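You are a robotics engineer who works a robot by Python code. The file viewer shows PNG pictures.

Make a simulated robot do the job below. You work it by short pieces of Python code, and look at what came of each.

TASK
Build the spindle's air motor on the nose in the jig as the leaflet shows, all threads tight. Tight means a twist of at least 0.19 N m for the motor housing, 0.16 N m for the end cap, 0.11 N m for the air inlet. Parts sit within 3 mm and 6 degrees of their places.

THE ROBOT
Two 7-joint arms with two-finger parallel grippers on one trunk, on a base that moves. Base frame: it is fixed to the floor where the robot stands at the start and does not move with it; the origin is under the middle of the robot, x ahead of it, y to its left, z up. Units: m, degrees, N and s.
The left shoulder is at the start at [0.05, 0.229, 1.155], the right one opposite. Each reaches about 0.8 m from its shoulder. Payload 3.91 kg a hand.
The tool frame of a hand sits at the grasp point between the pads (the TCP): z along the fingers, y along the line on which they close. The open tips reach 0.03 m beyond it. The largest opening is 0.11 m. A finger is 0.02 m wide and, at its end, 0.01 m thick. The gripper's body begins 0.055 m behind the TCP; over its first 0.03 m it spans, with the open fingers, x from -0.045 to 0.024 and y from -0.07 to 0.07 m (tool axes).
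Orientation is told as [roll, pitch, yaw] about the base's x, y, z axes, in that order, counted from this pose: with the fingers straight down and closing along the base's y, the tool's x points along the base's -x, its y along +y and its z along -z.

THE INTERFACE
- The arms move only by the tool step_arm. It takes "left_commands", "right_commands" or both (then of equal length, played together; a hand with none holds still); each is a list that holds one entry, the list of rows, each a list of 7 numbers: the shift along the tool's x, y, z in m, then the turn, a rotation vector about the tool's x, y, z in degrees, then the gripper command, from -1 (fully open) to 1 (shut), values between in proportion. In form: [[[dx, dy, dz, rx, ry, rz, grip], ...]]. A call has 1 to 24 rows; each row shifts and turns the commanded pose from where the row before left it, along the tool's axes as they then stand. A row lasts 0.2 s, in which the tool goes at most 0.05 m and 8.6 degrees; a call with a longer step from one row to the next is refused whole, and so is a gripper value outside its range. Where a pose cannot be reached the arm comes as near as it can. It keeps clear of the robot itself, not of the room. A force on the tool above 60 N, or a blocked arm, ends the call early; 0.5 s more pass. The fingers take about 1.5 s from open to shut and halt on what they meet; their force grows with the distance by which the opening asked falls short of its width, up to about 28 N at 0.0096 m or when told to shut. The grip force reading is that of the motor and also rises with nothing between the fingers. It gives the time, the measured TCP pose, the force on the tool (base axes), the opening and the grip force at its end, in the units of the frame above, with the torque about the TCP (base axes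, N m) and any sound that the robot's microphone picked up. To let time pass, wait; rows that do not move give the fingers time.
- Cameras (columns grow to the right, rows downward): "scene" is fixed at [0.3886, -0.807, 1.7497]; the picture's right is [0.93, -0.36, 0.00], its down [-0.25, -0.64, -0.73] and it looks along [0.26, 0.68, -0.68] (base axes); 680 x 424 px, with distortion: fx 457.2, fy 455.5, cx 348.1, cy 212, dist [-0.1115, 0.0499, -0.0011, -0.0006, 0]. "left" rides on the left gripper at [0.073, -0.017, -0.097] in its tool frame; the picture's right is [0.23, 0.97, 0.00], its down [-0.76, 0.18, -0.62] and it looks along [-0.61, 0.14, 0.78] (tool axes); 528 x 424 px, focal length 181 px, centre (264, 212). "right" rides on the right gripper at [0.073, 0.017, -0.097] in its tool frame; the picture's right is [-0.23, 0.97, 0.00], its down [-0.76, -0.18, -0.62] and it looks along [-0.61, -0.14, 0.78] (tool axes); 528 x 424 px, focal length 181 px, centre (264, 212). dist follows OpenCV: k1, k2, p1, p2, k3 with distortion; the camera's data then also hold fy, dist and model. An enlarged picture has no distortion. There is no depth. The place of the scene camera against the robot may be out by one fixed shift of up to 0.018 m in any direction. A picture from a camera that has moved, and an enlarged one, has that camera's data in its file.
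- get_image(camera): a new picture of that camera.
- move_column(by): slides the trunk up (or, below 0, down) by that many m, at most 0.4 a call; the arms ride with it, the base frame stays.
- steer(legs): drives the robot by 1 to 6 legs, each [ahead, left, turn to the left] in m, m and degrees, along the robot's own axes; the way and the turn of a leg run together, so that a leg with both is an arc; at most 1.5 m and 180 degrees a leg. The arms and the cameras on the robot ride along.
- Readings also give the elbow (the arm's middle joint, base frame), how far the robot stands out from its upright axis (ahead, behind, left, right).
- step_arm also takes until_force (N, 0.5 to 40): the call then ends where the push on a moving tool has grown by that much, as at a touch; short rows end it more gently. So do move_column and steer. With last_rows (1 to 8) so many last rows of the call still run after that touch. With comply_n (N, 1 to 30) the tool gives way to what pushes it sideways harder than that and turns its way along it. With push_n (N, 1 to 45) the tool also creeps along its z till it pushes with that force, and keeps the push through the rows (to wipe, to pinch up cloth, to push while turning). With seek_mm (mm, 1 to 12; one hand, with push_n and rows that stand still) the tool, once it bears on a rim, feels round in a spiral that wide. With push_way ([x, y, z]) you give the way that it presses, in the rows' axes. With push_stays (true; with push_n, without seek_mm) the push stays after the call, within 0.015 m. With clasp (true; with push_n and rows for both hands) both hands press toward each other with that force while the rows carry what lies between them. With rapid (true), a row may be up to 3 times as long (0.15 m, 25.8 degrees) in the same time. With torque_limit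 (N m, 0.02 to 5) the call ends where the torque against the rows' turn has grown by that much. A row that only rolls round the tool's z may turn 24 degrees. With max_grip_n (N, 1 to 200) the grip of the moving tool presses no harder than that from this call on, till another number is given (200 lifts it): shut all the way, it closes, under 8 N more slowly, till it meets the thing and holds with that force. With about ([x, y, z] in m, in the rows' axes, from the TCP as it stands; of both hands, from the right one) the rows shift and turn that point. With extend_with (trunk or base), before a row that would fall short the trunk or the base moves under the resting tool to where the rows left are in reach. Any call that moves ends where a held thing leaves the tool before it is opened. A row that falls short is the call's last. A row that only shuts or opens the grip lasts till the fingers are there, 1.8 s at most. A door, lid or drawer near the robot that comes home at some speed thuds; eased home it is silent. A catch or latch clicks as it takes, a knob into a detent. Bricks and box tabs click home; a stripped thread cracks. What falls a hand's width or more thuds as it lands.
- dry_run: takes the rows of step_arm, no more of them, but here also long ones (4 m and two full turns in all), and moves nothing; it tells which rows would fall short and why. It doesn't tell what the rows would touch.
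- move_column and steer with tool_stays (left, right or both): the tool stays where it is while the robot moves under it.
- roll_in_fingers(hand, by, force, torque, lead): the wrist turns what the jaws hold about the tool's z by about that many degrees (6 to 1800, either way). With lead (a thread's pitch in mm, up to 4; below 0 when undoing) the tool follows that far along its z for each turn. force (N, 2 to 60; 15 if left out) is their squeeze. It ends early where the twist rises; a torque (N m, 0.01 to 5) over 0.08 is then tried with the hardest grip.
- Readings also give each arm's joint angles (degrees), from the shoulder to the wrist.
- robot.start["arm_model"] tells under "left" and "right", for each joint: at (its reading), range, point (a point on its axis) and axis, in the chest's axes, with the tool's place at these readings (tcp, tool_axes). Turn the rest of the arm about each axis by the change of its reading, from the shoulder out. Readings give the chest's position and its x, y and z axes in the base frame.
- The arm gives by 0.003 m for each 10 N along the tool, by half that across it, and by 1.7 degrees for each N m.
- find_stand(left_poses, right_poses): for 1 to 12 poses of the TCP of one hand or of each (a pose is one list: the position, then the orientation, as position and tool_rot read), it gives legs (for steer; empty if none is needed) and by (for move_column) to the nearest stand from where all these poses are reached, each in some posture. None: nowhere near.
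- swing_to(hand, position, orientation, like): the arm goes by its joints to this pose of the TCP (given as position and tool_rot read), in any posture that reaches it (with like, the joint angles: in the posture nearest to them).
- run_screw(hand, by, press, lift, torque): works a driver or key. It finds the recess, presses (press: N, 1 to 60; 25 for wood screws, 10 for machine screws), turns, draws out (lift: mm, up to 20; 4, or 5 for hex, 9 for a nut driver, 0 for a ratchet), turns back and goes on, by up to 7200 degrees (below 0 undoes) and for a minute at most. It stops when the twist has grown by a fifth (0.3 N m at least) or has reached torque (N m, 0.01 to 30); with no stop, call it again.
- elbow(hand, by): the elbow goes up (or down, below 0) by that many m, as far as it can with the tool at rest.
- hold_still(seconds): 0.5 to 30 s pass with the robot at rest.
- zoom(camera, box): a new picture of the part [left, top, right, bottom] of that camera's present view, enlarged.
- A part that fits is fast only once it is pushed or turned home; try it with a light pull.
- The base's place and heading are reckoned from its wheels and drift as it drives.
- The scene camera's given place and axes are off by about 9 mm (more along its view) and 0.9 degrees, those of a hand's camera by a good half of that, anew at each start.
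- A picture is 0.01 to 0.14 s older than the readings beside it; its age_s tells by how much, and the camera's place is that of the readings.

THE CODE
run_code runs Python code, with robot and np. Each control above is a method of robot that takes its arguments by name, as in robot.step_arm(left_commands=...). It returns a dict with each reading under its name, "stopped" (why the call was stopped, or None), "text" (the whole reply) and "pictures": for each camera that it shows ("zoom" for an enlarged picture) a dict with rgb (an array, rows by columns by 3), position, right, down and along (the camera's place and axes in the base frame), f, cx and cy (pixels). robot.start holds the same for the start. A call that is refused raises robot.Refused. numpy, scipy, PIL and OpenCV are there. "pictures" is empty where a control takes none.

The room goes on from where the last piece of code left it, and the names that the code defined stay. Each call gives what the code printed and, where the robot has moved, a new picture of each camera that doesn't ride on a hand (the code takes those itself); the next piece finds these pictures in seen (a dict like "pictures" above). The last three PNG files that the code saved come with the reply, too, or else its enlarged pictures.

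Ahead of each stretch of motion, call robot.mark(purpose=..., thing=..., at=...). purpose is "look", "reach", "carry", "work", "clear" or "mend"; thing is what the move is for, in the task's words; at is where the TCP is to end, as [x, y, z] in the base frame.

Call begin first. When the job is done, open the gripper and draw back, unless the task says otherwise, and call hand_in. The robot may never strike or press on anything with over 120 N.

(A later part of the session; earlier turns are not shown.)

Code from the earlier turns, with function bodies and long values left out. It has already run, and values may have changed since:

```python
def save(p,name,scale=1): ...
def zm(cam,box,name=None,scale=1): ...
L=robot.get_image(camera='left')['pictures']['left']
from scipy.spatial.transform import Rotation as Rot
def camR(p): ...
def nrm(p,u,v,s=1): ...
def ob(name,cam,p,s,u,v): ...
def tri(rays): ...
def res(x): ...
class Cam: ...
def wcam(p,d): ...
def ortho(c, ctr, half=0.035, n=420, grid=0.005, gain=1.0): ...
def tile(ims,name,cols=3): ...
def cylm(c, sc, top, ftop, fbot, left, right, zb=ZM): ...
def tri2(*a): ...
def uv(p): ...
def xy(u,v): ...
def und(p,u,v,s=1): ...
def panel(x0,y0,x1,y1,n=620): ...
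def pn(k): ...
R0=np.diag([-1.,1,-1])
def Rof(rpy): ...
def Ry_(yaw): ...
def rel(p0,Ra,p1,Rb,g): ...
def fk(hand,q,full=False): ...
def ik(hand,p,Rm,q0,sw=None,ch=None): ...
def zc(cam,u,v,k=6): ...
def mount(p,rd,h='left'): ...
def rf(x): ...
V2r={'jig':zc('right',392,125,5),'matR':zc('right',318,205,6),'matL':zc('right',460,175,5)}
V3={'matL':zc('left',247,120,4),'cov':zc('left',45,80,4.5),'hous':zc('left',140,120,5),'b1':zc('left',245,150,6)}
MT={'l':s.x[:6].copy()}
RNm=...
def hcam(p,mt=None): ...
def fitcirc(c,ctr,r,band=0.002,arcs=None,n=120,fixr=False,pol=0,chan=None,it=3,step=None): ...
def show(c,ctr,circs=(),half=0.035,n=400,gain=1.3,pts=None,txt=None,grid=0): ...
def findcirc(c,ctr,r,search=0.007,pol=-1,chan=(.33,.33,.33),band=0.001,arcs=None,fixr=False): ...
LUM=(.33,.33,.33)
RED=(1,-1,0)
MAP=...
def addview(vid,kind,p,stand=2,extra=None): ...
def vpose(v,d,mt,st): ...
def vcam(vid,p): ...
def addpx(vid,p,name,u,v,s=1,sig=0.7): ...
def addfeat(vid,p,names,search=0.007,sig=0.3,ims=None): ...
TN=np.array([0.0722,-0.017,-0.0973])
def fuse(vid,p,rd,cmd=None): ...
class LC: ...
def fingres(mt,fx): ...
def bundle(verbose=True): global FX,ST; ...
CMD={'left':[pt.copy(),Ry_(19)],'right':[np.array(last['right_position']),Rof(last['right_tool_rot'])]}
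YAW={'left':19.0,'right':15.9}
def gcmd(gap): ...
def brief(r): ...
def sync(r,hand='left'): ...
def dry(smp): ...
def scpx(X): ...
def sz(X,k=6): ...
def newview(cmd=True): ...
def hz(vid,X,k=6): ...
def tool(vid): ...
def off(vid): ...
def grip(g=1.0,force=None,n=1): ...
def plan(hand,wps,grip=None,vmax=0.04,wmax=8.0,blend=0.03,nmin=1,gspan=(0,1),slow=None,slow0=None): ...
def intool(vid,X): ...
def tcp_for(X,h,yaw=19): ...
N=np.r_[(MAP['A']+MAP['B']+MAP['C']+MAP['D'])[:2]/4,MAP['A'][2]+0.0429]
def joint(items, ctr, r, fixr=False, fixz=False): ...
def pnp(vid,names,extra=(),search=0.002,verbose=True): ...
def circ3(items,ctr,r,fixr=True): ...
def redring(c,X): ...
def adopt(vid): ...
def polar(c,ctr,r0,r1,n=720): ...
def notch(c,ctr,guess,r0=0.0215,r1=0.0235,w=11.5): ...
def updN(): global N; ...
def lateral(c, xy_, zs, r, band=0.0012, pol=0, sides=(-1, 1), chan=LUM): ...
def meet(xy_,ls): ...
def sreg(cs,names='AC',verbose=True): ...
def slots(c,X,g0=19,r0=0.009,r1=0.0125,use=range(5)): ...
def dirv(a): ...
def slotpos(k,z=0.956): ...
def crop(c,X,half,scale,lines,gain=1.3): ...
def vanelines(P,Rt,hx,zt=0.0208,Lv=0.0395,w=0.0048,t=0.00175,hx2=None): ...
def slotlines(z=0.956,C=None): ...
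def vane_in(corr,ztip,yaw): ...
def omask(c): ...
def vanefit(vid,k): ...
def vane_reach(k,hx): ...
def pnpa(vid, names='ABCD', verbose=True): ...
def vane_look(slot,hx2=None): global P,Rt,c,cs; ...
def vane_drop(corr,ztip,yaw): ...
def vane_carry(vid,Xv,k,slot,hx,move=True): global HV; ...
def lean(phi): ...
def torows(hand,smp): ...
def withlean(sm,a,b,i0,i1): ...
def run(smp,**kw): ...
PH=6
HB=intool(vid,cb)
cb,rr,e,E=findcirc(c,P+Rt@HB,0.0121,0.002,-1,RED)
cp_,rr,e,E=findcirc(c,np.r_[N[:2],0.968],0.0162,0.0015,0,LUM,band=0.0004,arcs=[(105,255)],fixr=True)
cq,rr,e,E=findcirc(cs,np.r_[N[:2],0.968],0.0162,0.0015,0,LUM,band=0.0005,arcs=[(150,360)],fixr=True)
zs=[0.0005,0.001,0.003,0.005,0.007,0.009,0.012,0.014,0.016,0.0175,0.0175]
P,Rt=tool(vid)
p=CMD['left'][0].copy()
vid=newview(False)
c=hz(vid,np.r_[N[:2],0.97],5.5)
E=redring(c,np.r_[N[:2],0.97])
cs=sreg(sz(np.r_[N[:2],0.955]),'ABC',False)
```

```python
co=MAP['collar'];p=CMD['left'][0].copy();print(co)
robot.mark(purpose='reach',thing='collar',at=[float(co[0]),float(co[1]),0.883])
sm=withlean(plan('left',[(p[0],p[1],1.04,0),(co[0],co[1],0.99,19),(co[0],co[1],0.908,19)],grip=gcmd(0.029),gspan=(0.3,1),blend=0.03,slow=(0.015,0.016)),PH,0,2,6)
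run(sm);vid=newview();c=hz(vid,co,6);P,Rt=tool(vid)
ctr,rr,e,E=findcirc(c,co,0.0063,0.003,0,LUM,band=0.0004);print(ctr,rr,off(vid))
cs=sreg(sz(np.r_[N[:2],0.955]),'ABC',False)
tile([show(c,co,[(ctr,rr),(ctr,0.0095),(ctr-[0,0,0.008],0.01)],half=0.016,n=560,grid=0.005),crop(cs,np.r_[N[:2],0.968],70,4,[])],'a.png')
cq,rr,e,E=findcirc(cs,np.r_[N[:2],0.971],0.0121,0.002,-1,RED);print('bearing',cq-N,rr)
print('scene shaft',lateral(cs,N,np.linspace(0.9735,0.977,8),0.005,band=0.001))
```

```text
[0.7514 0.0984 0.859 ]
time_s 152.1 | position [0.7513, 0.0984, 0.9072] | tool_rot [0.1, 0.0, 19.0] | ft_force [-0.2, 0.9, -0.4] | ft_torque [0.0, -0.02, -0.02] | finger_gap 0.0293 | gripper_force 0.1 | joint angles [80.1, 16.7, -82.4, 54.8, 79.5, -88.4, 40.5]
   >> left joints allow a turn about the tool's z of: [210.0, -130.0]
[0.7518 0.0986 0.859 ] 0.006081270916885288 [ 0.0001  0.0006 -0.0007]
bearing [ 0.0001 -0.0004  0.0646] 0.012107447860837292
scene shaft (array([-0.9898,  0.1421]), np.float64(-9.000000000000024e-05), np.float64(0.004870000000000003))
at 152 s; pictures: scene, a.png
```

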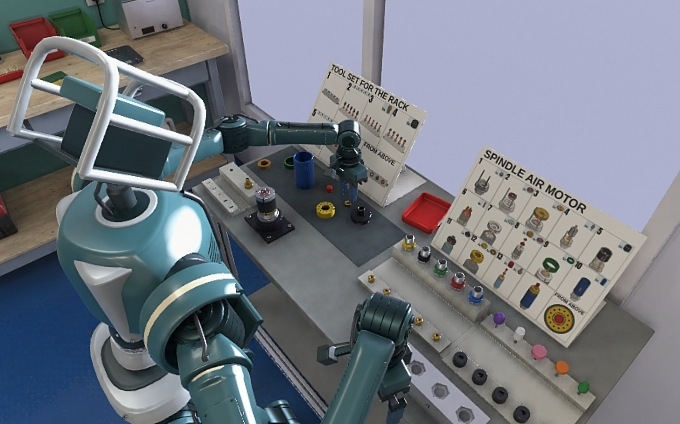

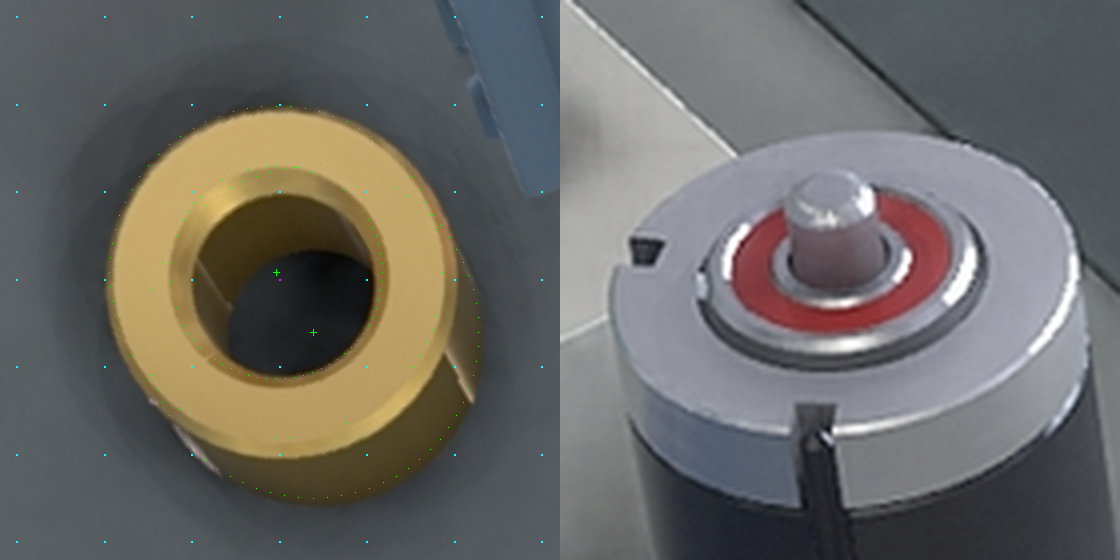

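```python
adopt(vid);X=co+[0.0002,0.0001,0]
run(plan('left',[(X[0],X[1],0.896,19),(X[0],X[1],0.883,19)],vmax=0.02),quiet=True);r=grip(1.0)
p=CMD['left'][0].copy();HC=np.array([0,0,0.024]);T=np.r_[N[:2],0.980+0.003+0.009+0.024]+[-0.0002,0,0]
sm=plan('left',[(p[0],p[1],0.99,19),(p[0]-0.1,p[1],1.045,19),(T[0],T[1],1.06,19),(*T,19)],blend=0.03,slow=(0.01,0.012));print(len(sm),T)
robot.mark(purpose='carry',thing='collar',at=[float(T[0]),float(T[1]),1.004])
run(sm)
vid=newview();pnpa(vid);P,Rt=tool(vid);print(P,off(vid),Rot.from_matrix(Rt@R0).as_euler('xyz',degrees=True))
cs=sreg(sz(np.r_[N[:2],0.955]),'ABC',False);Xc=np.r_[N[:2],P[2]-0.024];c=hz(vid,Xc-[0,0,0.01],6)
print('scene collar',lateral(cs,N,np.linspace(Xc[2]-0.007,Xc[2]-0.002,8),0.01,band=0.0025,sides=(1,)))
tile([show(c,Xc,[(Xc,0.0063),(Xc,0.0093),(np.r_[N[:2],0.971],0.0121)],half=0.02,n=600,grid=0.005),show(cs,Xc,[(Xc,0.0063),(Xc,0.0093),(np.r_[N[:2],0.971],0.0121)],half=0.02,n=600,grid=0.005)],'a.png')
```

```text
adopt [ 0.1   0.61 -0.71] rot [ 0.05  0.04 19.  ]
time_s 153.8 | position [0.7504, 0.0977, 0.8827] | tool_rot [0.0, 0.1, 18.9] | ft_force [-0.5, 0.6, 0.3] | mean force [0.11, 0.05, 0.13] | ft_torque [0.0, -0.01, -0.01] | finger_gap 0.0191 | gripper_force 27.9 | joint angles [77.8, 16.1, -82.7, 53.5, 78.3, -86.2, 39.9]
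   >> left joints allow a turn about the tool's z of: [210.0, -130.0]
13 [0.515  0.1029 1.016 ]
time_s 156.9 | position [0.5144, 0.1021, 1.0157] | tool_rot [0.0, 0.1, 18.9] | ft_force [0.1, -0.3, -0.1] | ft_torque [0.01, -0.02, -0.04] | finger_gap 0.0191 | gripper_force 28.1 | joint angles [88.0, 54.3, -77.7, 123.0, 95.0, -99.6, 71.9]
   >> left joints allow a turn about the tool's z of: [240.0, -100.0]
bolts ABC L45 d [-0.67  0.04  0.17  0.22  0.79 -0.61] res [ 0.1  0.2 -0.  -0.2 -0.  -0.1]
[0.5142 0.1026 1.0157] [-0.0009 -0.0003 -0.0003] [ 0.0361  0.0897 18.9051]
scene collar (array([-0.9898,  0.1421]), np.float64(0.0009200000000000094), np.float64(0.0))
at 157 s; pictures: scene, a.png
```

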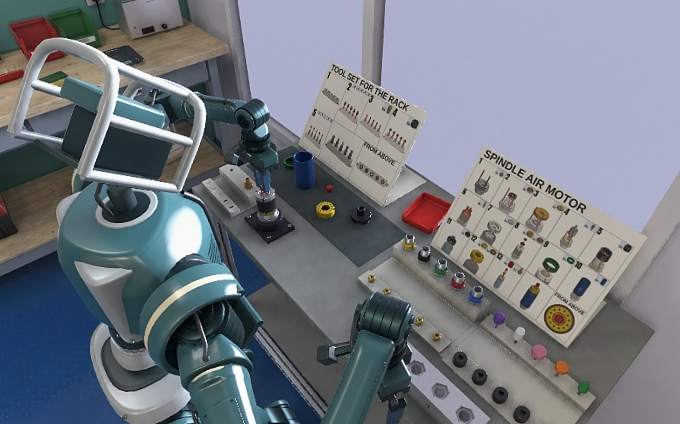

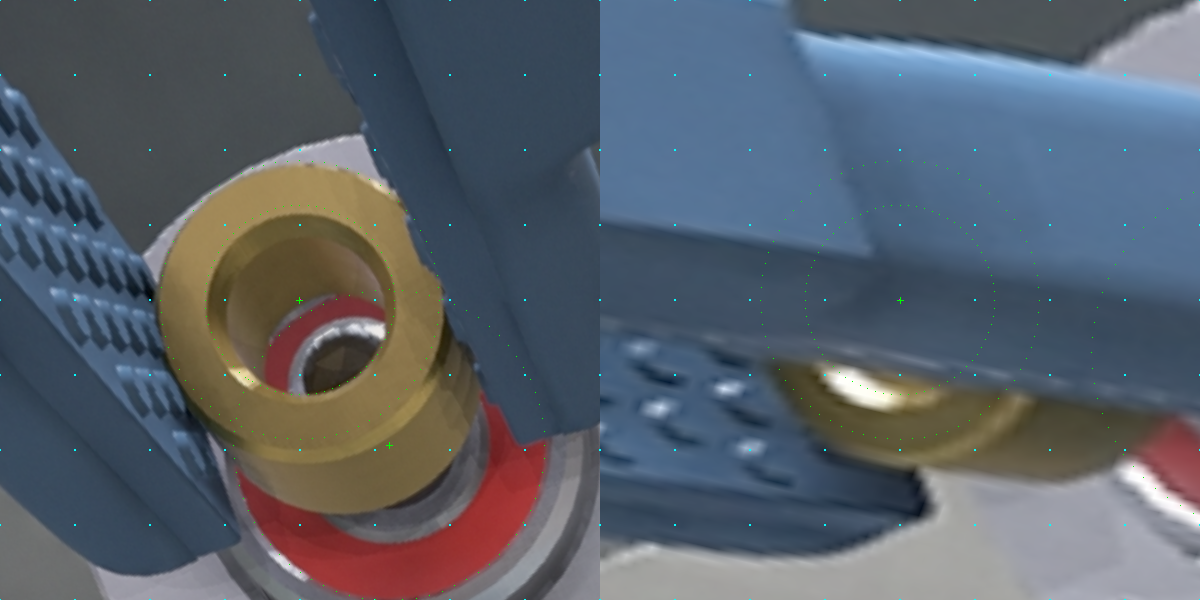

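```python
adopt(vid);p=CMD['left'][0]+[0.00085,0.00025,0]
zs=[0.0005,0.001,0.003,0.005,0.007,0.009,0.011,0.0125,0.014,0.0155]
r=run([(p-[0,0,z],19,1.0) for z in zs],until_force=8)
vid=newview(False);pnpa(vid);P,Rt=tool(vid);print(P,'collar top',P[2]-0.024);c=hz(vid,np.r_[N[:2],0.976],6)
cs=sreg(sz(np.r_[N[:2],0.955]),'ABC',False);tile([crop(c,np.r_[N[:2],0.976],200,1.4,[]),crop(cs,np.r_[N[:2],0.972],70,4,[])],'a.png')
```

```text
adopt [-0.86 -0.26 -0.32] rot [ 0.04  0.09 18.91]
time_s 159.7 | position [0.515, 0.1027, 1.0047] | tool_rot [0.0, 0.0, 18.9] | ft_force [-0.1, -0.2, 0.7] | ft_torque [0.02, 0.03, 0.02] | finger_gap 0.0191 | gripper_force 28.2 | joint angles [86.5, 54.4, -78.4, 123.2, 93.2, -98.5, 71.7]
   >> left joints allow a turn about the tool's z of: [240.0, -100.0]
   >> stopped in row 10 (left hand): the force on the tool changed by as much as was asked; the commanded pose now lies on the row's line, as far along as the tool got
bolts ABC L46 d [ 0.03 -0.14 -0.4  -0.15  0.31  0.07] res [-0.1  0.1 -0.3  0.   0.4 -0.2]
[0.5152 0.1023 1.0037] collar top 0.979741718796092
at 160 s; pictures: scene, a.png
```

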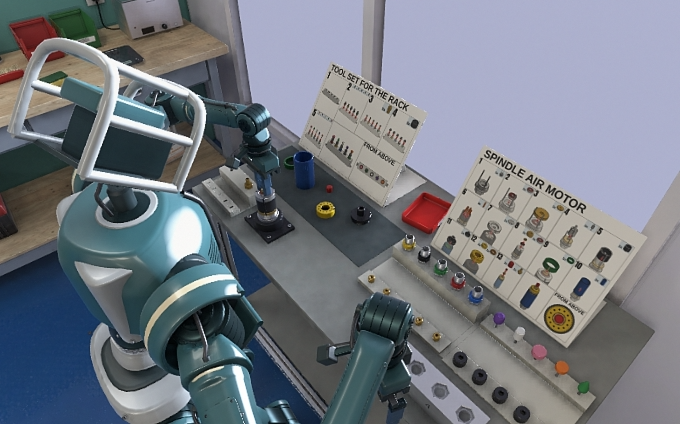

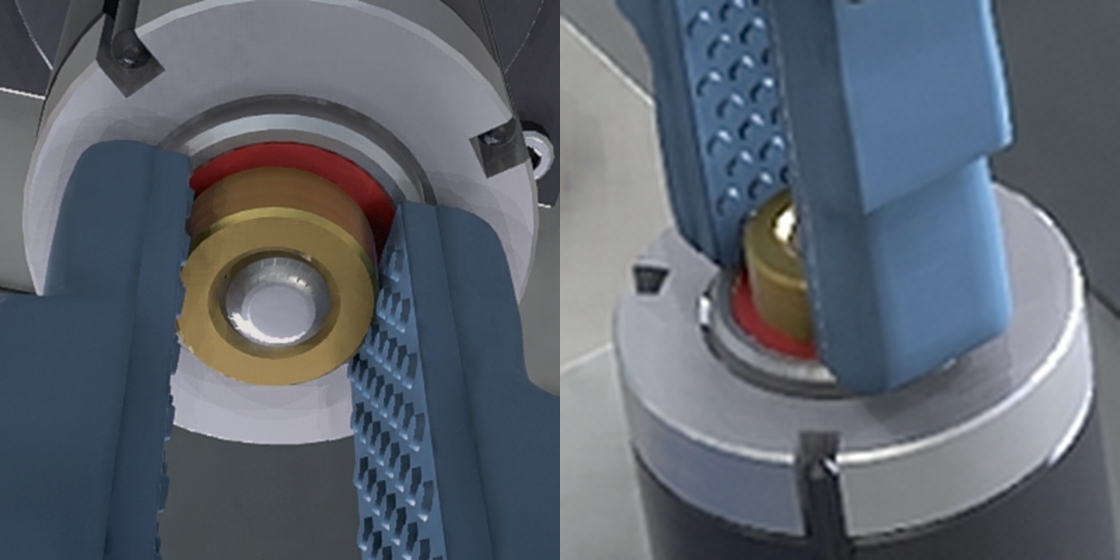

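```python
adopt(vid)
tc=LC(L,RNm@Rot.from_rotvec(MT['l'][3:]).as_matrix(),TN+MT['l'][:3])
for u,v in [(243,459),(155,563),(797,534),(866,637),(168,585),(862,655)]:
    d=tc.R@np.r_[nrm(L,u,v,2),1];X=tc.t+d*(0.024-tc.t[0])/d[0];print((X*1e3).round(1))
print(MAP['green'],uv(MAP['green']),MAP['hous'],uv(MAP['hous']))
```

```text
adopt [ 0.2  -0.38 -0.96] rot [ 0.02 -0.   18.91]
[ 24.  -53.9 -55.9]
[ 24.  -53.7 -74.4]
[ 24.   52.8 -54.1]
[ 24.   53.  -74.1]
[ 24.  -50.5 -76.9]
[ 24.   49.7 -77. ]
[0.6526 0.3444 0.8672] [0.2091 0.1859] [0.6636 0.2371 0.9541] [0.1845 0.0809]
at 160 s; pictures: none, as the robot has not moved
```

```python
gr=MAP['green'];p=CMD['left'][0].copy()
robot.mark(purpose='clear',thing='collar',at=[float(p[0]),float(p[1]),1.04])
run([(p,19,gcmd(0.027))]*2,quiet=True)
robot.mark(purpose='reach',thing='green spacer ring',at=[float(gr[0]),float(gr[1]),0.885])
sm=plan('left',[(p[0],p[1],1.045,19),(gr[0],gr[1],1.02,19),(gr[0],gr[1],0.912,19)],grip=gcmd(0.060),gspan=(0.15,1),blend=0.03,slow=(0.015,0.016))
run(sm);vid=newview();c=hz(vid,gr,4.2);P,Rt=tool(vid)
ctr,rr,e,E=findcirc(c,gr,0.0255,0.003,-1,(0,1,0));print(ctr,rr,off(vid))
show(c,gr,[(ctr,rr),(gr,0.0215),(gr-[0,0,0.0165],0.026)],half=0.036,n=600,grid=0.005).save('a.png')
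```

```text
time_s 163.6 | position [0.6524, 0.3447, 0.912] | tool_rot [0.0, 0.1, 18.9] | ft_force [-0.6, -0.3, -0.5] | ft_torque [0.02, -0.02, 0.0] | finger_gap 0.0597 | gripper_force 0.1 | joint angles [77.7, 46.3, -78.3, 59.2, 81.3, -88.1, 15.1]
   >> left joints allow a turn about the tool's z of: [180.0, -150.0]
[0.6521 0.3437 0.8672] 0.02585756176901134 [-0.0002  0.0003  0.    ]
at 164 s; pictures: scene, a.png
```

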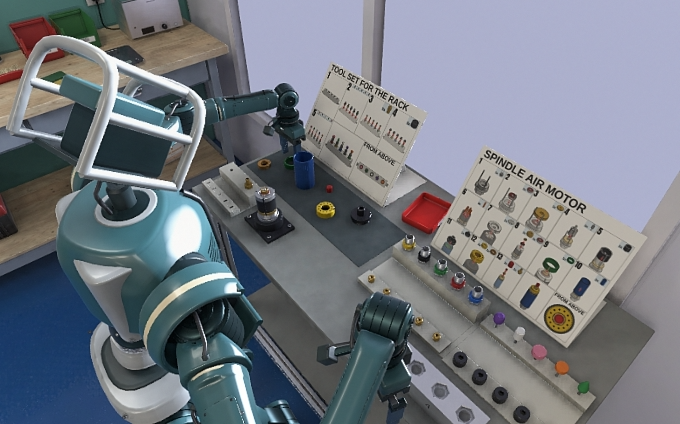

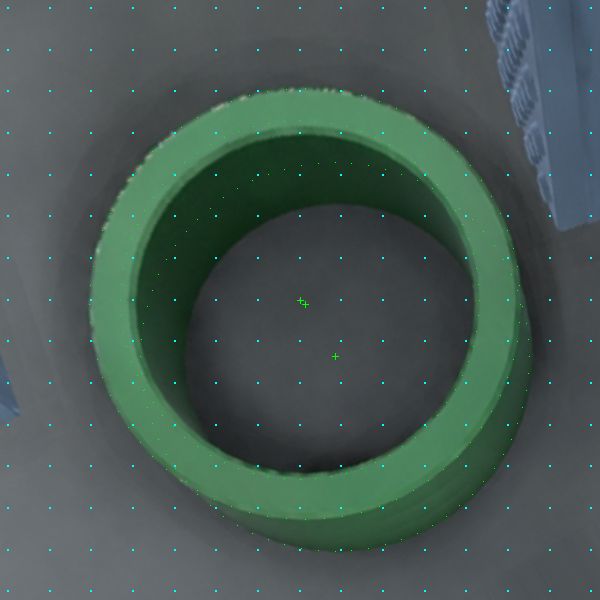

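```python
adopt(vid);X=gr+[-0.0001,-0.0004,0]
run(plan('left',[(X[0],X[1],0.90,19),(X[0],X[1],0.8854,19)],vmax=0.02),quiet=True);r=grip(1.0,15)
p=CMD['left'][0].copy();T=np.r_[N[:2],0.9683+0.004+0.0351]+[0.0,0,0]
sm=plan('left',[(p[0],p[1],1.04,19),(T[0],T[1],1.06,19),(*T,19)],blend=0.03,slow=(0.01,0.012));print(len(sm),T)
robot.mark(purpose='carry',thing='green spacer ring',at=[float(T[0]),float(T[1]),1.003])
run(sm)
vid=newview();pnpa(vid);P,Rt=tool(vid);print(P,off(vid),Rot.from_matrix(Rt@R0).as_euler('xyz',degrees=True))
cs=sreg(sz(np.r_[N[:2],0.955]),'ABC',False);Xc=np.r_[N[:2],P[2]-0.0182];c=hz(vid,Xc-[0,0,0.01],3.6)
print('scene ring',lateral(cs,N,np.linspace(Xc[2]-0.014,Xc[2]-0.003,8),0.026,band=0.0025,sides=(1,)))
print('scene plate',lateral(cs,N,np.linspace(0.958,0.966,8),0.0259,band=0.0015))
tile([show(c,Xc,[(Xc,0.021),(Xc,0.0255),(np.r_[N[:2],0.9675],0.026)],half=0.036,n=600,grid=0.005),show(cs,Xc,[(Xc,0.021),(Xc,0.0255),(np.r_[N[:2],0.9675],0.026)],half=0.036,n=600,grid=0.005)],'a.png')
```

```text
adopt [-0.15  0.26  0.05] rot [ 0.01  0.06 18.94]
time_s 165.4 | position [0.6527, 0.3442, 0.8856] | tool_rot [0.0, 0.1, 18.9] | ft_force [0.3, 0.4, 0.0] | mean force [0.15, 0.27, -0.02] | ft_torque [0.02, 0.03, 0.02] | finger_gap 0.0509 | gripper_force 13.8 | joint angles [77.4, 46.0, -82.2, 58.4, 83.2, -84.4, 15.0]
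   >> left joints allow a turn about the tool's z of: [180.0, -160.0]
15 [0.5152 0.1029 1.0074]
time_s 168.8 | position [0.5144, 0.1038, 1.0081] | tool_rot [0.0, 0.1, 18.9] | ft_force [0.4, 0.1, -0.4] | ft_torque [-0.03, 0.0, -0.03] | finger_gap 0.0508 | gripper_force 13.3 | joint angles [84.5, 54.3, -76.2, 123.2, 92.5, -99.6, 71.6]
   >> left joints allow a turn about the tool's z of: [240.0, -100.0]
bolts ABC L48 d [ 0.06 -0.11  0.44  0.09  0.1  -0.37] res [ 0.2  0.3 -0.5 -0.1  0.3 -0.2]
[0.5149 0.1031 1.008 ] [-0.0003  0.0002  0.0006] [ 0.0285  0.073  18.9019]
scene ring (array([-0.9898,  0.1421]), np.float64(-0.0002199999999999945), np.float64(0.0))
scene plate (array([-0.9898,  0.1421]), np.float64(-0.00024000000000000063), np.float64(0.025960000000000004))
at 169 s; pictures: scene, a.png
```

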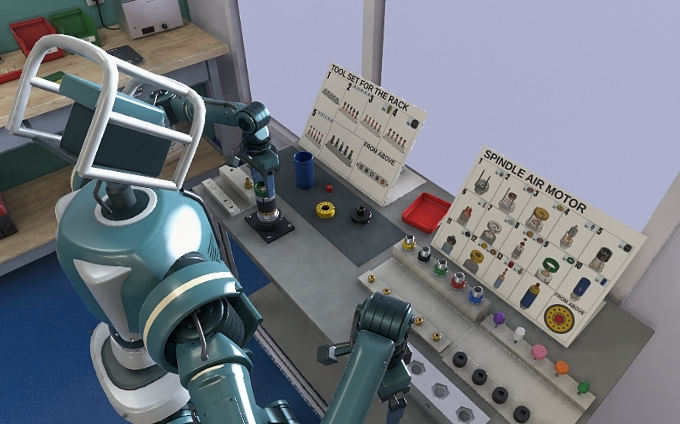

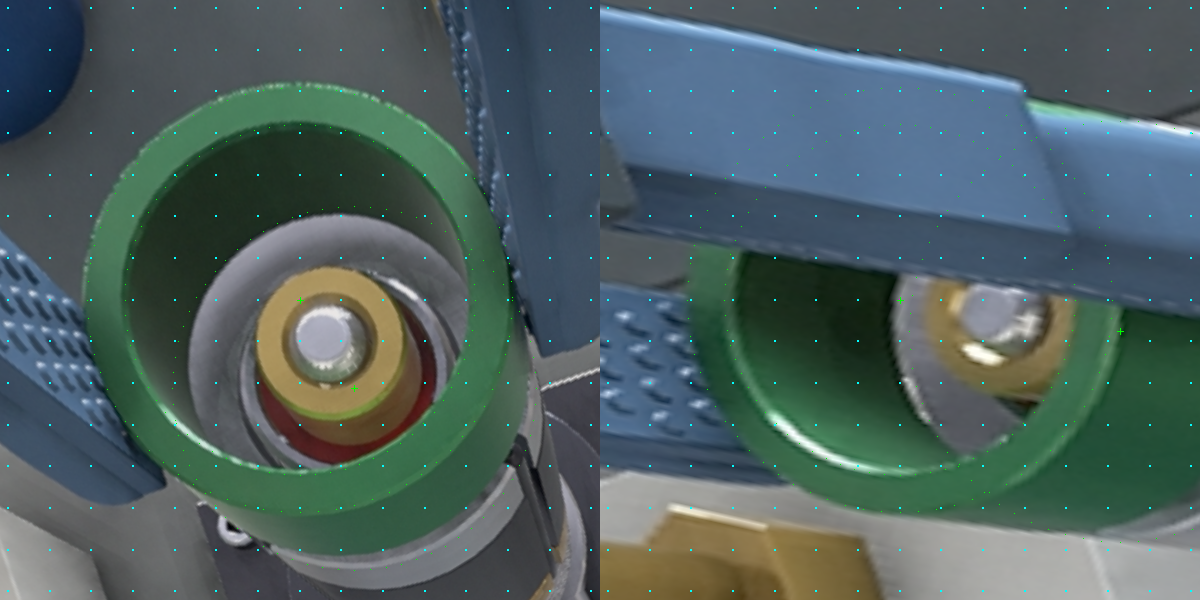

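```python
adopt(vid);p=CMD['left'][0]+[-0.0001,-0.0003,0]
r=run([(p-[0,0,z],19,1.0) for z in [0.001,0.0025,0.004,0.005,0.006,0.007]],until_force=3)
vid=newview(False);pnpa(vid);P,Rt=tool(vid);print(P,'ring bottom',P[2]-0.0351)
Xc=np.r_[N[:2],P[2]-0.0182];c=hz(vid,Xc-[0,0,0.01],3.6);cs=sreg(sz(np.r_[N[:2],0.955]),'ABC',False)
print('scene ring',lateral(cs,N,np.linspace(Xc[2]-0.014,Xc[2]-0.003,8),0.026,band=0.0015,sides=(1,)))
tile([show(c,Xc,[(Xc,0.021),(Xc,0.0255)],half=0.036,n=560,grid=0.005),crop(cs,np.r_[N[:2],0.972],80,3.5,[])],'a.png')
ho=MAP['hous'];ch=sz(ho-[0,0,0.05],5)
print([lateral(cc,ho,np.linspace(0.87,0.93,20),0.0293,band=0.002) for cc in (ch,vcam('L3',V3['hous']),vcam('R2',V2r['matL']))])
```

```text
adopt [-0.28  0.23  0.63] rot [ 0.03  0.07 18.9 ]
time_s 170.4 | position [0.5164, 0.104, 1.0037] | tool_rot [0.1, 0.0, 18.9] | ft_force [0.3, -0.1, 0.4] | ft_torque [-0.01, -0.01, -0.01] | finger_gap 0.0508 | gripper_force 13.3 | joint angles [83.9, 54.3, -76.5, 123.2, 91.8, -99.2, 71.5]
   >> left joints allow a turn about the tool's z of: [240.0, -100.0]
   >> stopped in row 6 (left hand): the force on the tool changed by as much as was asked; the commanded pose now lies on the row's line, as far along as the tool got
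bolts ABC L49 d [ 0.02 -0.98  0.02 -0.84  0.18 -0.55] res [ 0.2  0.1 -0.2  0.2 -0.1 -0.3]
[0.516  0.103  1.0032] ring bottom 0.968086782065143
scene ring (array([-0.9898,  0.1421]), np.float64(-0.000959999999999999), np.float64(0.0))
[(array([-0.9667,  0.2561]), np.float64(3.0000000000000512e-05), np.float64(0.029130000000000003)), (array([0.6192, 0.7852]), np.float64(0.00019000000000000093), np.float64(0.02985000000000001)), (array([-0.8627,  0.5056]), np.float64(-0.00044000000000000115), np.float64(0.030480000000000007))]
at 170 s; pictures: scene, a.png
```

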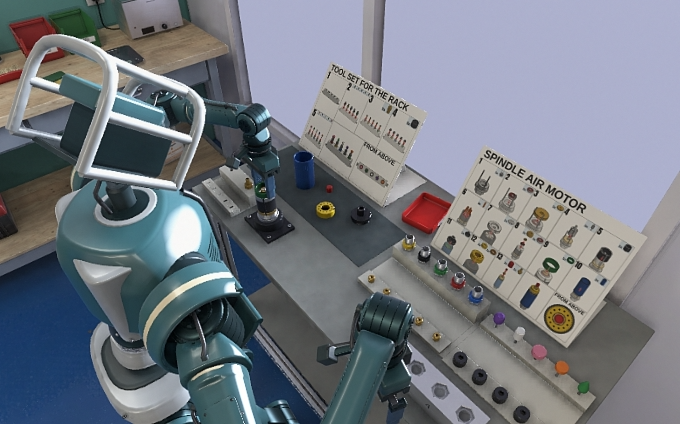

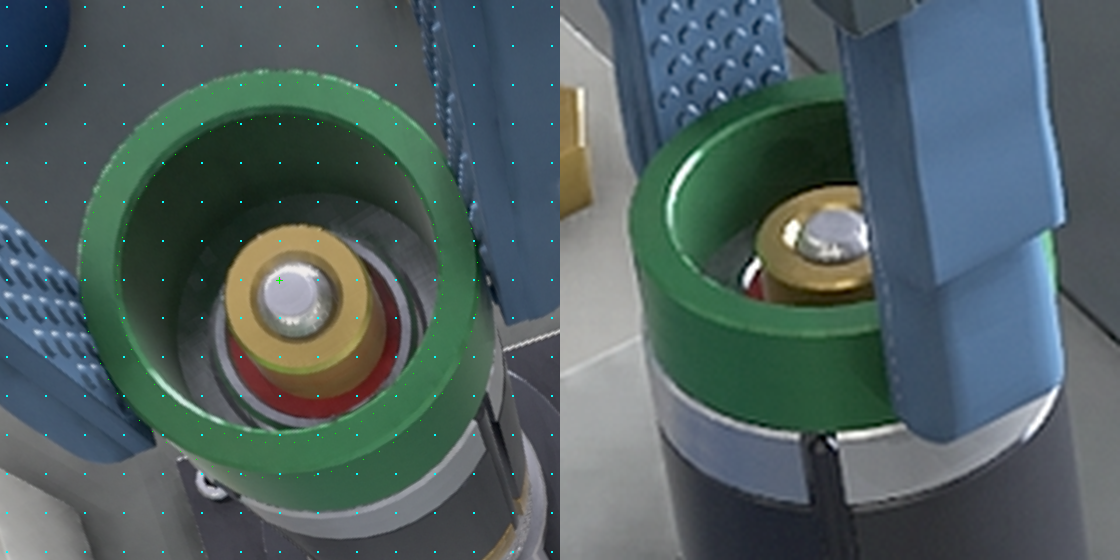

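```python
adopt(vid);p=CMD['left'][0]+[-0.0009,-0.0001,0]
run([(p,19,1.0)]*2,quiet=True)
robot.mark(purpose='clear',thing='green spacer ring',at=[float(p[0]),float(p[1]),1.04])
run([(p,19,gcmd(0.060))]*2,quiet=True)
robot.mark(purpose='reach',thing='motor housing',at=[float(ho[0]),float(ho[1]),0.949])
sm=plan('left',[(p[0],p[1],1.045,19),(ho[0],ho[1],1.04,19),(ho[0],ho[1],0.995,19)],grip=gcmd(0.068),gspan=(0.15,1),blend=0.025,slow=(0.01,0.016))
run(sm);vid=newview();c=hz(vid,ho,3.3);P,Rt=tool(vid)
cs=sreg(sz(np.r_[N[:2],0.955]),'ABC',False)
print('scene ring',lateral(cs,N,np.linspace(0.971,0.982,8),0.026,band=0.0015),'plate',lateral(cs,N,np.linspace(0.958,0.966,8),0.0259,band=0.0015))
ctr,rr,e,E=findcirc(cs,np.r_[N[:2],0.985],0.021,0.002,1,(0,1,0));print('ring',ctr-N,rr)
tile([show(c,ho,[(ho,0.029),(ho,0.0265)],half=0.036,n=600,grid=0.005),crop(cs,np.r_[N[:2],0.945],120,2.5,[])],'a.png')
```

```text
adopt [-0.43 -1.   -0.51] rot [ 0.08  0.08 18.92]
time_s 174.5 | position [0.6621, 0.2364, 0.9949] | tool_rot [0.1, 0.1, 18.9] | ft_force [-0.7, 0.0, -0.6] | ft_torque [0.02, 0.01, -0.01] | finger_gap 0.0676 | gripper_force 0.1 | joint angles [85.8, 43.5, -77.6, 76.0, 84.7, -98.5, 34.6]
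   >> left joints allow a turn about the tool's z of: [200.0, -140.0]
scene ring (array([-0.9898,  0.1421]), np.float64(-0.0003899999999999997), np.float64(0.02595)) plate (array([-0.9898,  0.1421]), np.float64(-0.00027000000000000114), np.float64(0.02593))
ring [ 0.0004 -0.0006  0.0786] 0.02040734801050601
at 174 s; pictures: scene, a.png
```

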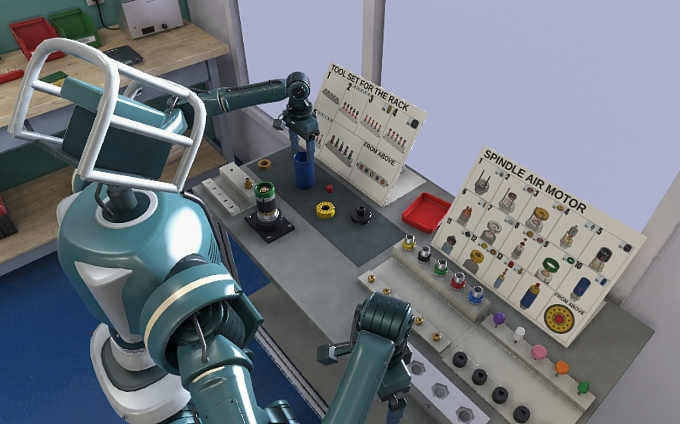

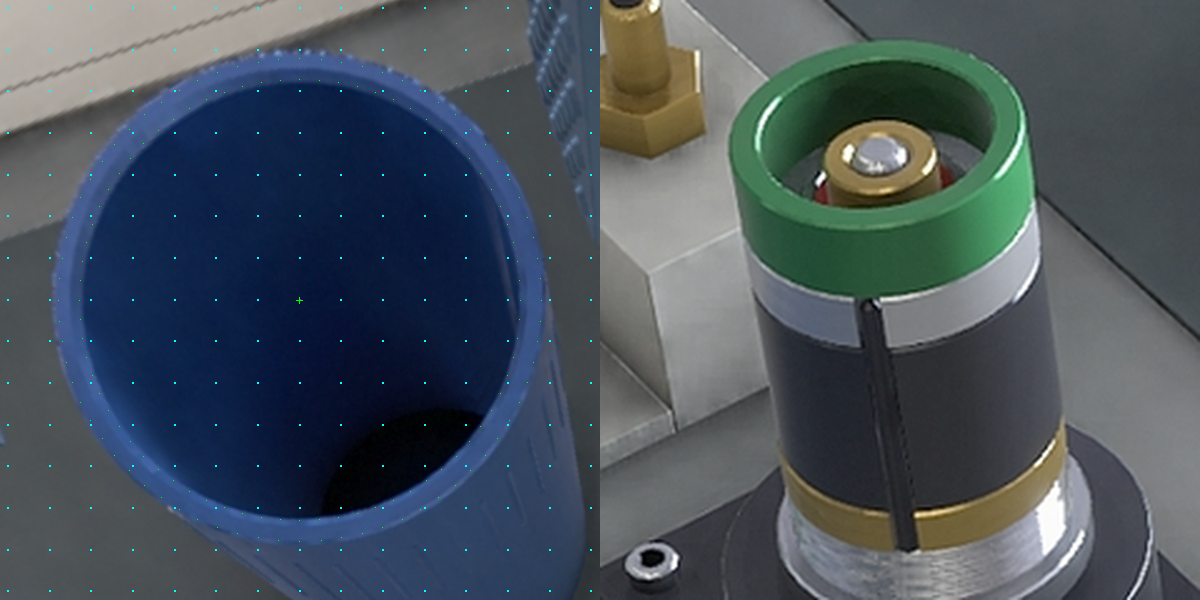

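```python
adopt(vid);X=ho+[0.0004,0.0,0]
run(plan('left',[(X[0],X[1],0.975,19),(X[0],X[1],0.949,19)],vmax=0.022),quiet=True);r=grip(1.0,200)
p=CMD['left'][0].copy();T=np.r_[N[:2],0.985+0.004+0.0987]+[0.0003,0,0]
sm=plan('left',[(p[0],p[1],1.11,19),(T[0],T[1],1.125,19),(*T,19)],blend=0.03,slow=(0.01,0.012));print(len(sm),T)
if 'every' in dry(sm):
    robot.mark(purpose='carry',thing='motor housing',at=[float(T[0]),float(T[1]),1.0])
    run(sm)
    vid=newview();pnpa(vid);P,Rt=tool(vid);print(P,off(vid),Rot.from_matrix(Rt@R0).as_euler('xyz',degrees=True))
    cs=sz(np.r_[N[:2],1.0]);Xc=np.r_[N[:2],P[2]+0.0051];c=hz(vid,Xc-[0,0,0.03],2.6)
    zb=P[2]-0.0987
    print('scene housing low',lateral(cs,N,np.linspace(zb+0.003,zb+0.02,12),0.0297,band=0.0025))
    print('scene housing high',lateral(cs,N,np.linspace(zb+0.05,zb+0.06,12),0.0297,band=0.0025))
    print('scene cyl',lateral(cs,N,np.linspace(0.925,0.95,8),0.0259,band=0.0015))
    c2=hz(vid,np.r_[N[:2],zb],5)
    print('hand housing low',lateral(c2,N,np.linspace(zb+0.003,zb+0.02,12),0.0297,band=0.0025))
    tile([crop(c,Xc-[0,0,0.03],210,1.45,[]),crop(cs,np.r_[N[:2],0.99],150,2,[])],'a.png')
```

```text
adopt [-0.97  0.14 -0.13] rot [ 0.08  0.09 18.94]
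time_s 176.7 | position [0.6637, 0.2384, 0.9492] | tool_rot [0.0, 0.1, 18.9] | ft_force [0.4, 0.8, 0.8] | mean force [0.19, 0.11, -0.02] | ft_torque [0.0, -0.01, -0.01] | finger_gap 0.0583 | gripper_force 27.4 | joint angles [81.0, 43.4, -78.4, 75.7, 82.4, -93.7, 34.3]
   >> left joints allow a turn about the tool's z of: [200.0, -140.0]
13 [0.5155 0.1029 1.0877]
dry: every row is in reach
time_s 179.6 | position [0.5149, 0.1037, 1.0881] | tool_rot [0.1, 0.2, 18.9] | ft_force [0.0, 0.9, -2.0] | ft_torque [0.02, 0.01, -0.02] | finger_gap 0.0583 | gripper_force 28.3 | joint angles [105.8, 52.9, -83.6, 118.4, 107.8, -102.0, 70.8]
   >> left joints allow a turn about the tool's z of: [240.0, -100.0]
bolts ABC L51 d [-0.02 -0.1   0.55  0.    0.   -0.3 ] res [ 0.4  0.2 -0.4 -0.1  0.  -0.1]
[0.5151 0.1031 1.0883] [-0.0004  0.0002  0.0006] [ 0.0811  0.1148 18.9299]
scene housing low (array([-0.9898,  0.1421]), np.float64(0.00030000000000000165), np.float64(0.029400000000000006))
scene housing high (array([-0.9898,  0.1421]), np.float64(0.00032000000000000084), np.float64(0.029480000000000006))
scene cyl (array([-0.9898,  0.1421]), np.float64(-0.0006300000000000004), np.float64(0.025850000000000005))
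hand housing low (array([-0.5264,  0.8503]), np.float64(2.9999999999998778e-05), np.float64(0.031570000000000015))
at 180 s; pictures: scene, a.png
```

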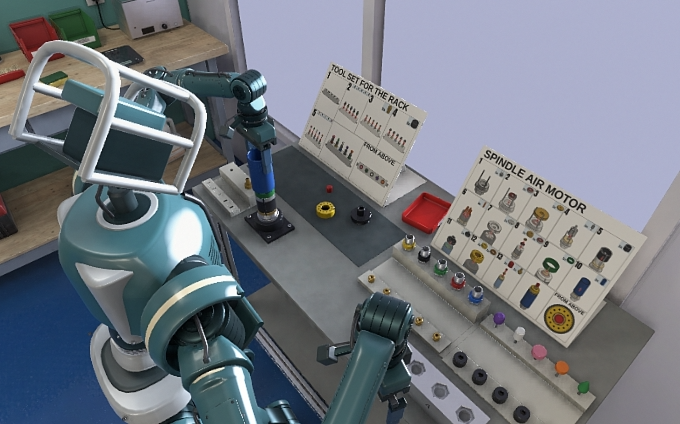

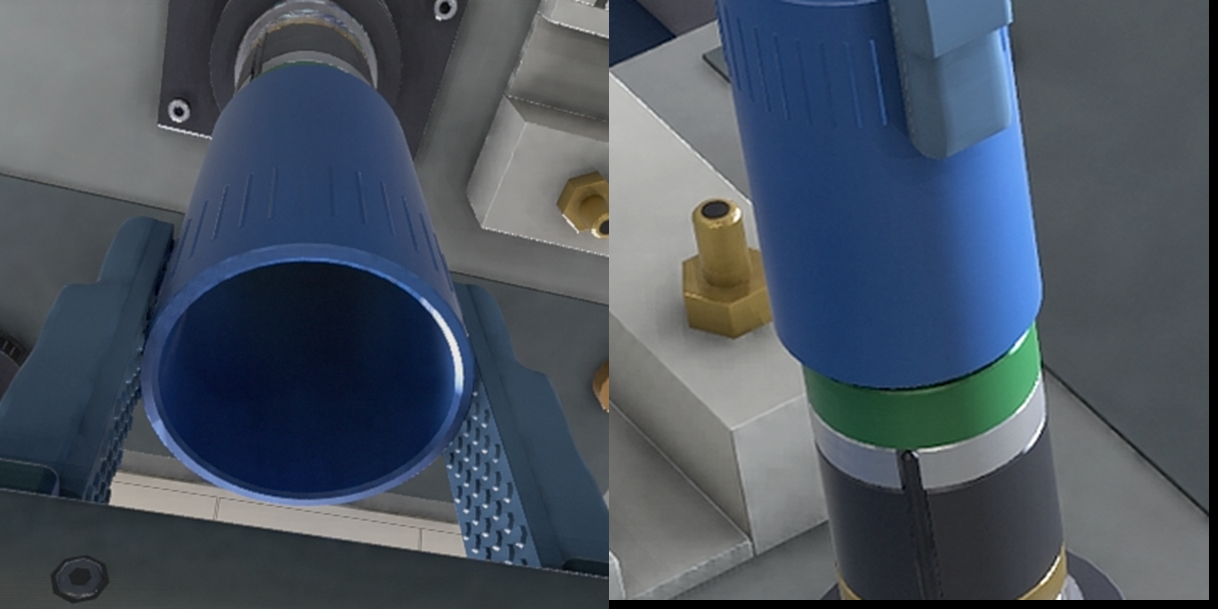

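```python
adopt(vid);p=CMD['left'][0]+[0.0008,0.00035,0]
zs=[0.001,0.002,0.004,0.006,0.009]+list(np.arange(0.014,0.0801,0.005))+[0.083,0.086,0.089,0.092,0.096]
print(len(zs))
r=run([(p-[0,0,z],19,1.0) for z in zs],until_force=6)
vid=newview(False);pnpa(vid);P,Rt=tool(vid);print(P,'housing bottom',P[2]-0.0987)
cs=sreg(sz(np.r_[N[:2],0.93]),'ABC',False);c=hz(vid,np.r_[N[:2],0.98],2.6)
tile([crop(c,np.r_[N[:2],0.98],210,1.45,[]),crop(cs,np.r_[N[:2],0.90],100,6,[]).resize((609,609))],'a.png')
```

```text
adopt [-0.42  0.2   0.56] rot [ 0.08  0.11 18.93]
24
time_s 185.2 | position [0.516, 0.1032, 0.9958] | tool_rot [-0.1, -0.1, 18.9] | ft_force [-2.5, 1.3, 0.0] | ft_torque [-0.02, -0.03, 0.0] | finger_gap 0.0583 | gripper_force 28.0 | joint angles [95.6, 55.3, -90.1, 123.3, 95.1, -91.9, 71.0]
   >> left joints allow a turn about the tool's z of: [240.0, -100.0]
   >> stopped in row 24 (left hand): the force on the tool changed by as much as was asked; the commanded pose now lies on the row's line, as far along as the tool got
bolts ABC L52 d [-0.2  -0.31 -0.07 -0.29  0.32 -0.28] res [ 0.   0.  -0.   0.  -0.  -0.1]
[0.5158 0.1033 0.9953] housing bottom 0.8965667899852374
at 185 s; pictures: scene, a.png
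```

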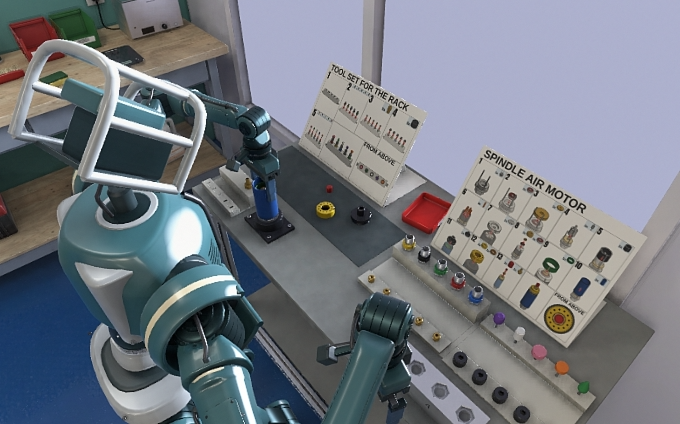

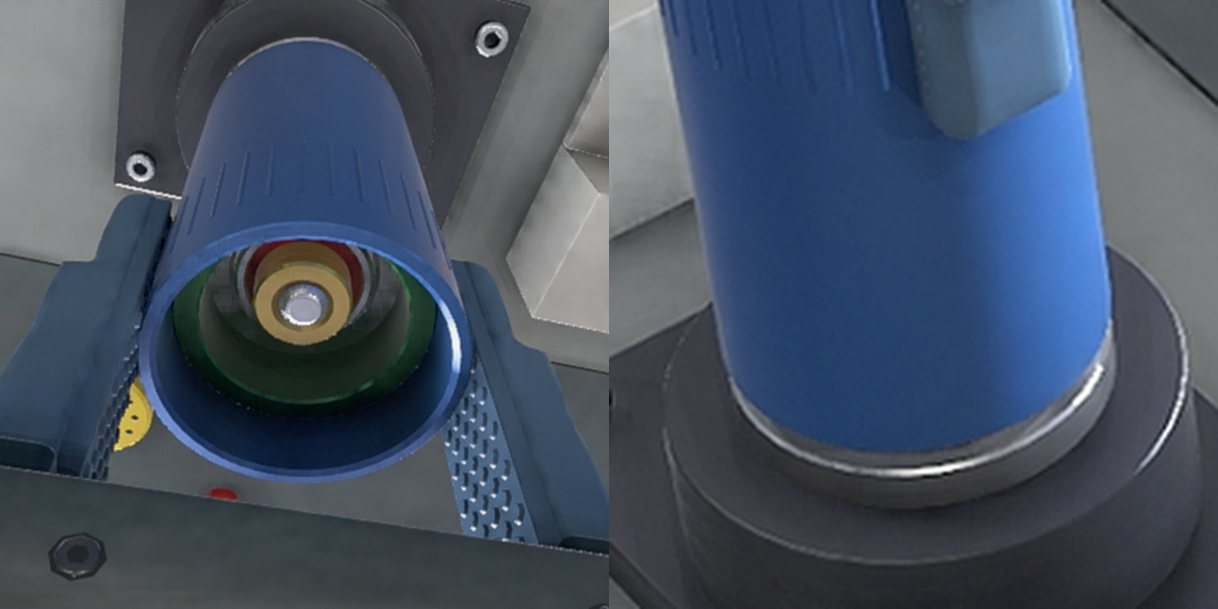

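```python
adopt(vid);p=CMD['left'][0]+[-0.0004,0.0001,0]
robot.mark(purpose='work',thing='motor housing',at=[float(p[0]),float(p[1]),0.993])
def gapm(cs):
    # heights of the blue edge and the flange's glint on the side facing the scene camera
    d=(cs.t-N)[:2];d/=np.linalg.norm(d);zs=np.arange(0.886,0.906,0.0001);o=[]
    for a in np.linspace(-0.25,0.25,11):
        e=np.array([d[0]*np.cos(a)-d[1]*np.sin(a),d[0]*np.sin(a)+d[1]*np.cos(a)]);o.append(cs.samp(cs.proj(np.c_[np.tile(N[:2]+0.0292*e,(len(zs),1)),zs])))
    I=np.mean(o,0);b=I[:,2]-I[:,0];th=(b[-30:].mean()+b[:30].mean())/2
    return round(zs[np.argmax(b>th)],4),round(zs[I[:,0].argmax()],4)
print(gapm(cs))
sm=[(p,19,1.0)]*2+[(p,19-y,1.0) for y in [6,18]+list(np.arange(34,227,16))+[233]]
r=run(sm,push_n=4,torque_limit=0.12)
cs=sreg(sz(np.r_[N[:2],0.93]),'ABC',False);print(gapm(cs),YAW)
crop(cs,np.r_[N[:2],0.90],100,3,[]).save('a.png')
```

```text
adopt [-0.22  0.12 -0.53] rot [-0.13 -0.06 18.93]
(np.float64(0.8972), np.float64(0.8927))
time_s 189.3 | position [0.5137, 0.1035, 0.9965] | tool_rot [-0.3, -0.2, 146.0] | ft_force [-4.8, 2.6, 2.3] | ft_torque [0.03, 0.12, 0.04] | finger_gap 0.0583 | gripper_force 28.0 | joint angles [85.8, 54.6, -79.0, 123.4, 92.0, -97.9, -161.2]
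   >> left joints allow a turn about the tool's z of: [10.0, -330.0]
(np.float64(0.8963), np.float64(0.8928)) {'left': -214, 'right': np.float64(0.0)}
at 189 s; pictures: scene, a.png
```

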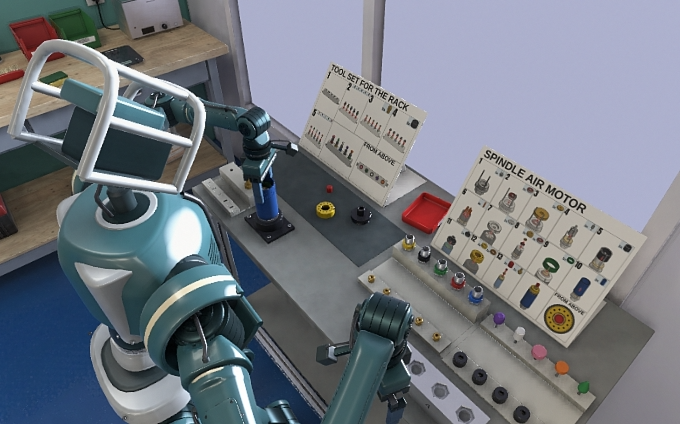

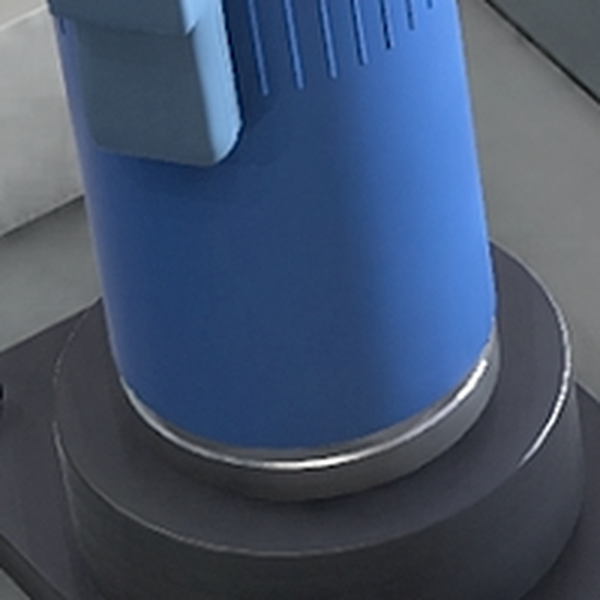

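```python
def back(p,y1,gap):
    y0=YAW['left'];g=gcmd(gap);n=int(np.ceil(abs(y1-y0)/24))
    sm=[(p,y0,g)]*2+[(p,y0+(y1-y0)*k/n,g) for k in range(1,n+1)]
    return run(sm,quiet=True)
def stroke(by,step,tl,lead=0.0015,ease=True,**kw):
    p=CMD['left'][0].copy();y0=YAW['left'];n=int(np.ceil(by/step));ys=np.linspace(0,by,n+1)[1:]
    sm=[(p-[0,0,lead*y/360],y0-y,1.0) for y in ys]
    r=run(sm,torque_limit=tl,**kw);print('turned',round(y0-YAW['left'],1));return r
vid=newview(False);pnpa(vid);print(tool(vid)[0],CMD['left'][0])
p=CMD['left'][0].copy();p[:2]+=[-0.0004,0.0002];p[2]+=0.0003
back(p,100,0.067)
r=grip(1.0,6,n=1)
r=stroke(314,16,0.1)
cs=sreg(sz(np.r_[N[:2],0.93]),'ABC',False);print(gapm(cs),YAW)
crop(cs,np.r_[N[:2],0.90],100,3,[]).save('a.png')
```

```text
bolts BCD L53 d [ 0.32 -0.42 -1.04 -0.72 -0.56  0.09] res [-0.1 -0.  -0.1  0.   0.3 -0.2]
[0.5149 0.103  0.9944] [0.5154 0.1034 0.9965]
time_s 194.8 | position [0.5143, 0.1032, 0.9944] | tool_rot [0.0, -0.2, 100.1] | ft_force [-0.9, 0.0, 0.7] | mean force [-0.73, -0.15, -0.11] | ft_torque [-0.01, 0.0, 0.03] | finger_gap 0.0582 | gripper_force 7.7 | joint angles [88.1, 54.9, -82.4, 123.5, 92.3, -95.8, 152.7]
   >> left joints allow a turn about the tool's z of: [320.0, -20.0]
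time_s 199.1 | position [0.5155, 0.1027, 0.9941] | tool_rot [0.0, 0.2, 145.9] | ft_force [0.1, -0.3, -0.2] | ft_torque [0.01, 0.01, 0.05] | finger_gap 0.0581 | gripper_force 6.6 | joint angles [82.5, 54.5, -77.0, 123.6, 90.1, -98.0, -161.5]
   >> left joints allow a turn about the tool's z of: [10.0, -330.0]
turned 314.0
(np.float64(0.895), np.float64(0.8927)) {'left': np.float64(-214.0), 'right': np.float64(0.0)}
at 199 s; pictures: scene, a.png
```

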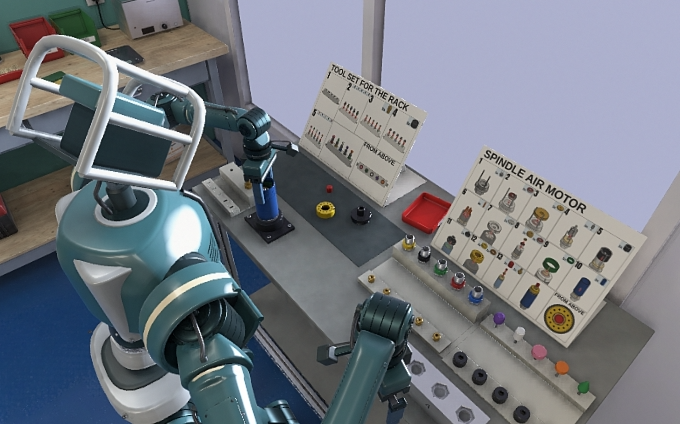

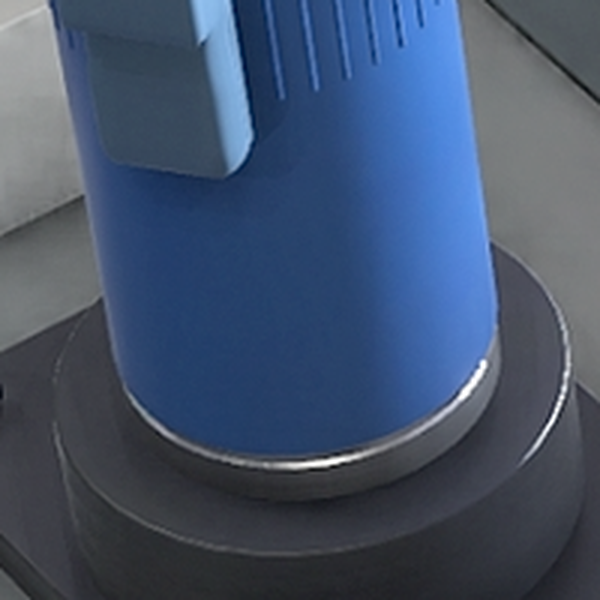

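```python
def tq(n=6):
    # mean of the twist reading at rest (pictures cost no motion)
    v=[]
    for i in range(n): v.append(robot.hold_still(seconds=0.5)['left_ft_torque'][2])
    return round(float(np.mean(v)),3),v
p=CMD['left'][0].copy()
back(p,100,0.067)
r=grip(1.0,7,n=1)
r=stroke(240,10,0.1)
cs=sreg(sz(np.r_[N[:2],0.93]),'ABC',False);print(gapm(cs),YAW)
crop(cs,np.r_[N[:2],0.90],100,3,[]).save('a.png')
```

```text
time_s 204.2 | position [0.5151, 0.1029, 0.9917] | tool_rot [0.1, -0.1, 100.1] | ft_force [0.2, 0.5, -0.9] | mean force [-0.15, 0.05, 0.08] | ft_torque [0.02, -0.06, -0.01] | finger_gap 0.0584 | gripper_force 8.5 | joint angles [81.8, 54.4, -77.0, 123.6, 89.5, -98.1, 152.7]
   >> left joints allow a turn about the tool's z of: [320.0, -20.0]
time_s 209.4 | position [0.5158, 0.1039, 0.9917] | tool_rot [-0.2, 0.0, -140.0] | ft_force [-2.0, 0.1, 0.7] | ft_torque [-0.06, -0.09, 0.04] | finger_gap 0.0583 | gripper_force 7.7 | joint angles [82.3, 54.4, -77.0, 123.5, 90.1, -98.2, -87.5]
   >> left joints allow a turn about the tool's z of: [80.0, -260.0]
turned 240.0
(np.float64(0.8941), np.float64(0.8928)) {'left': np.float64(-140.0), 'right': np.float64(0.0)}
at 209 s; pictures: scene, a.png
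```

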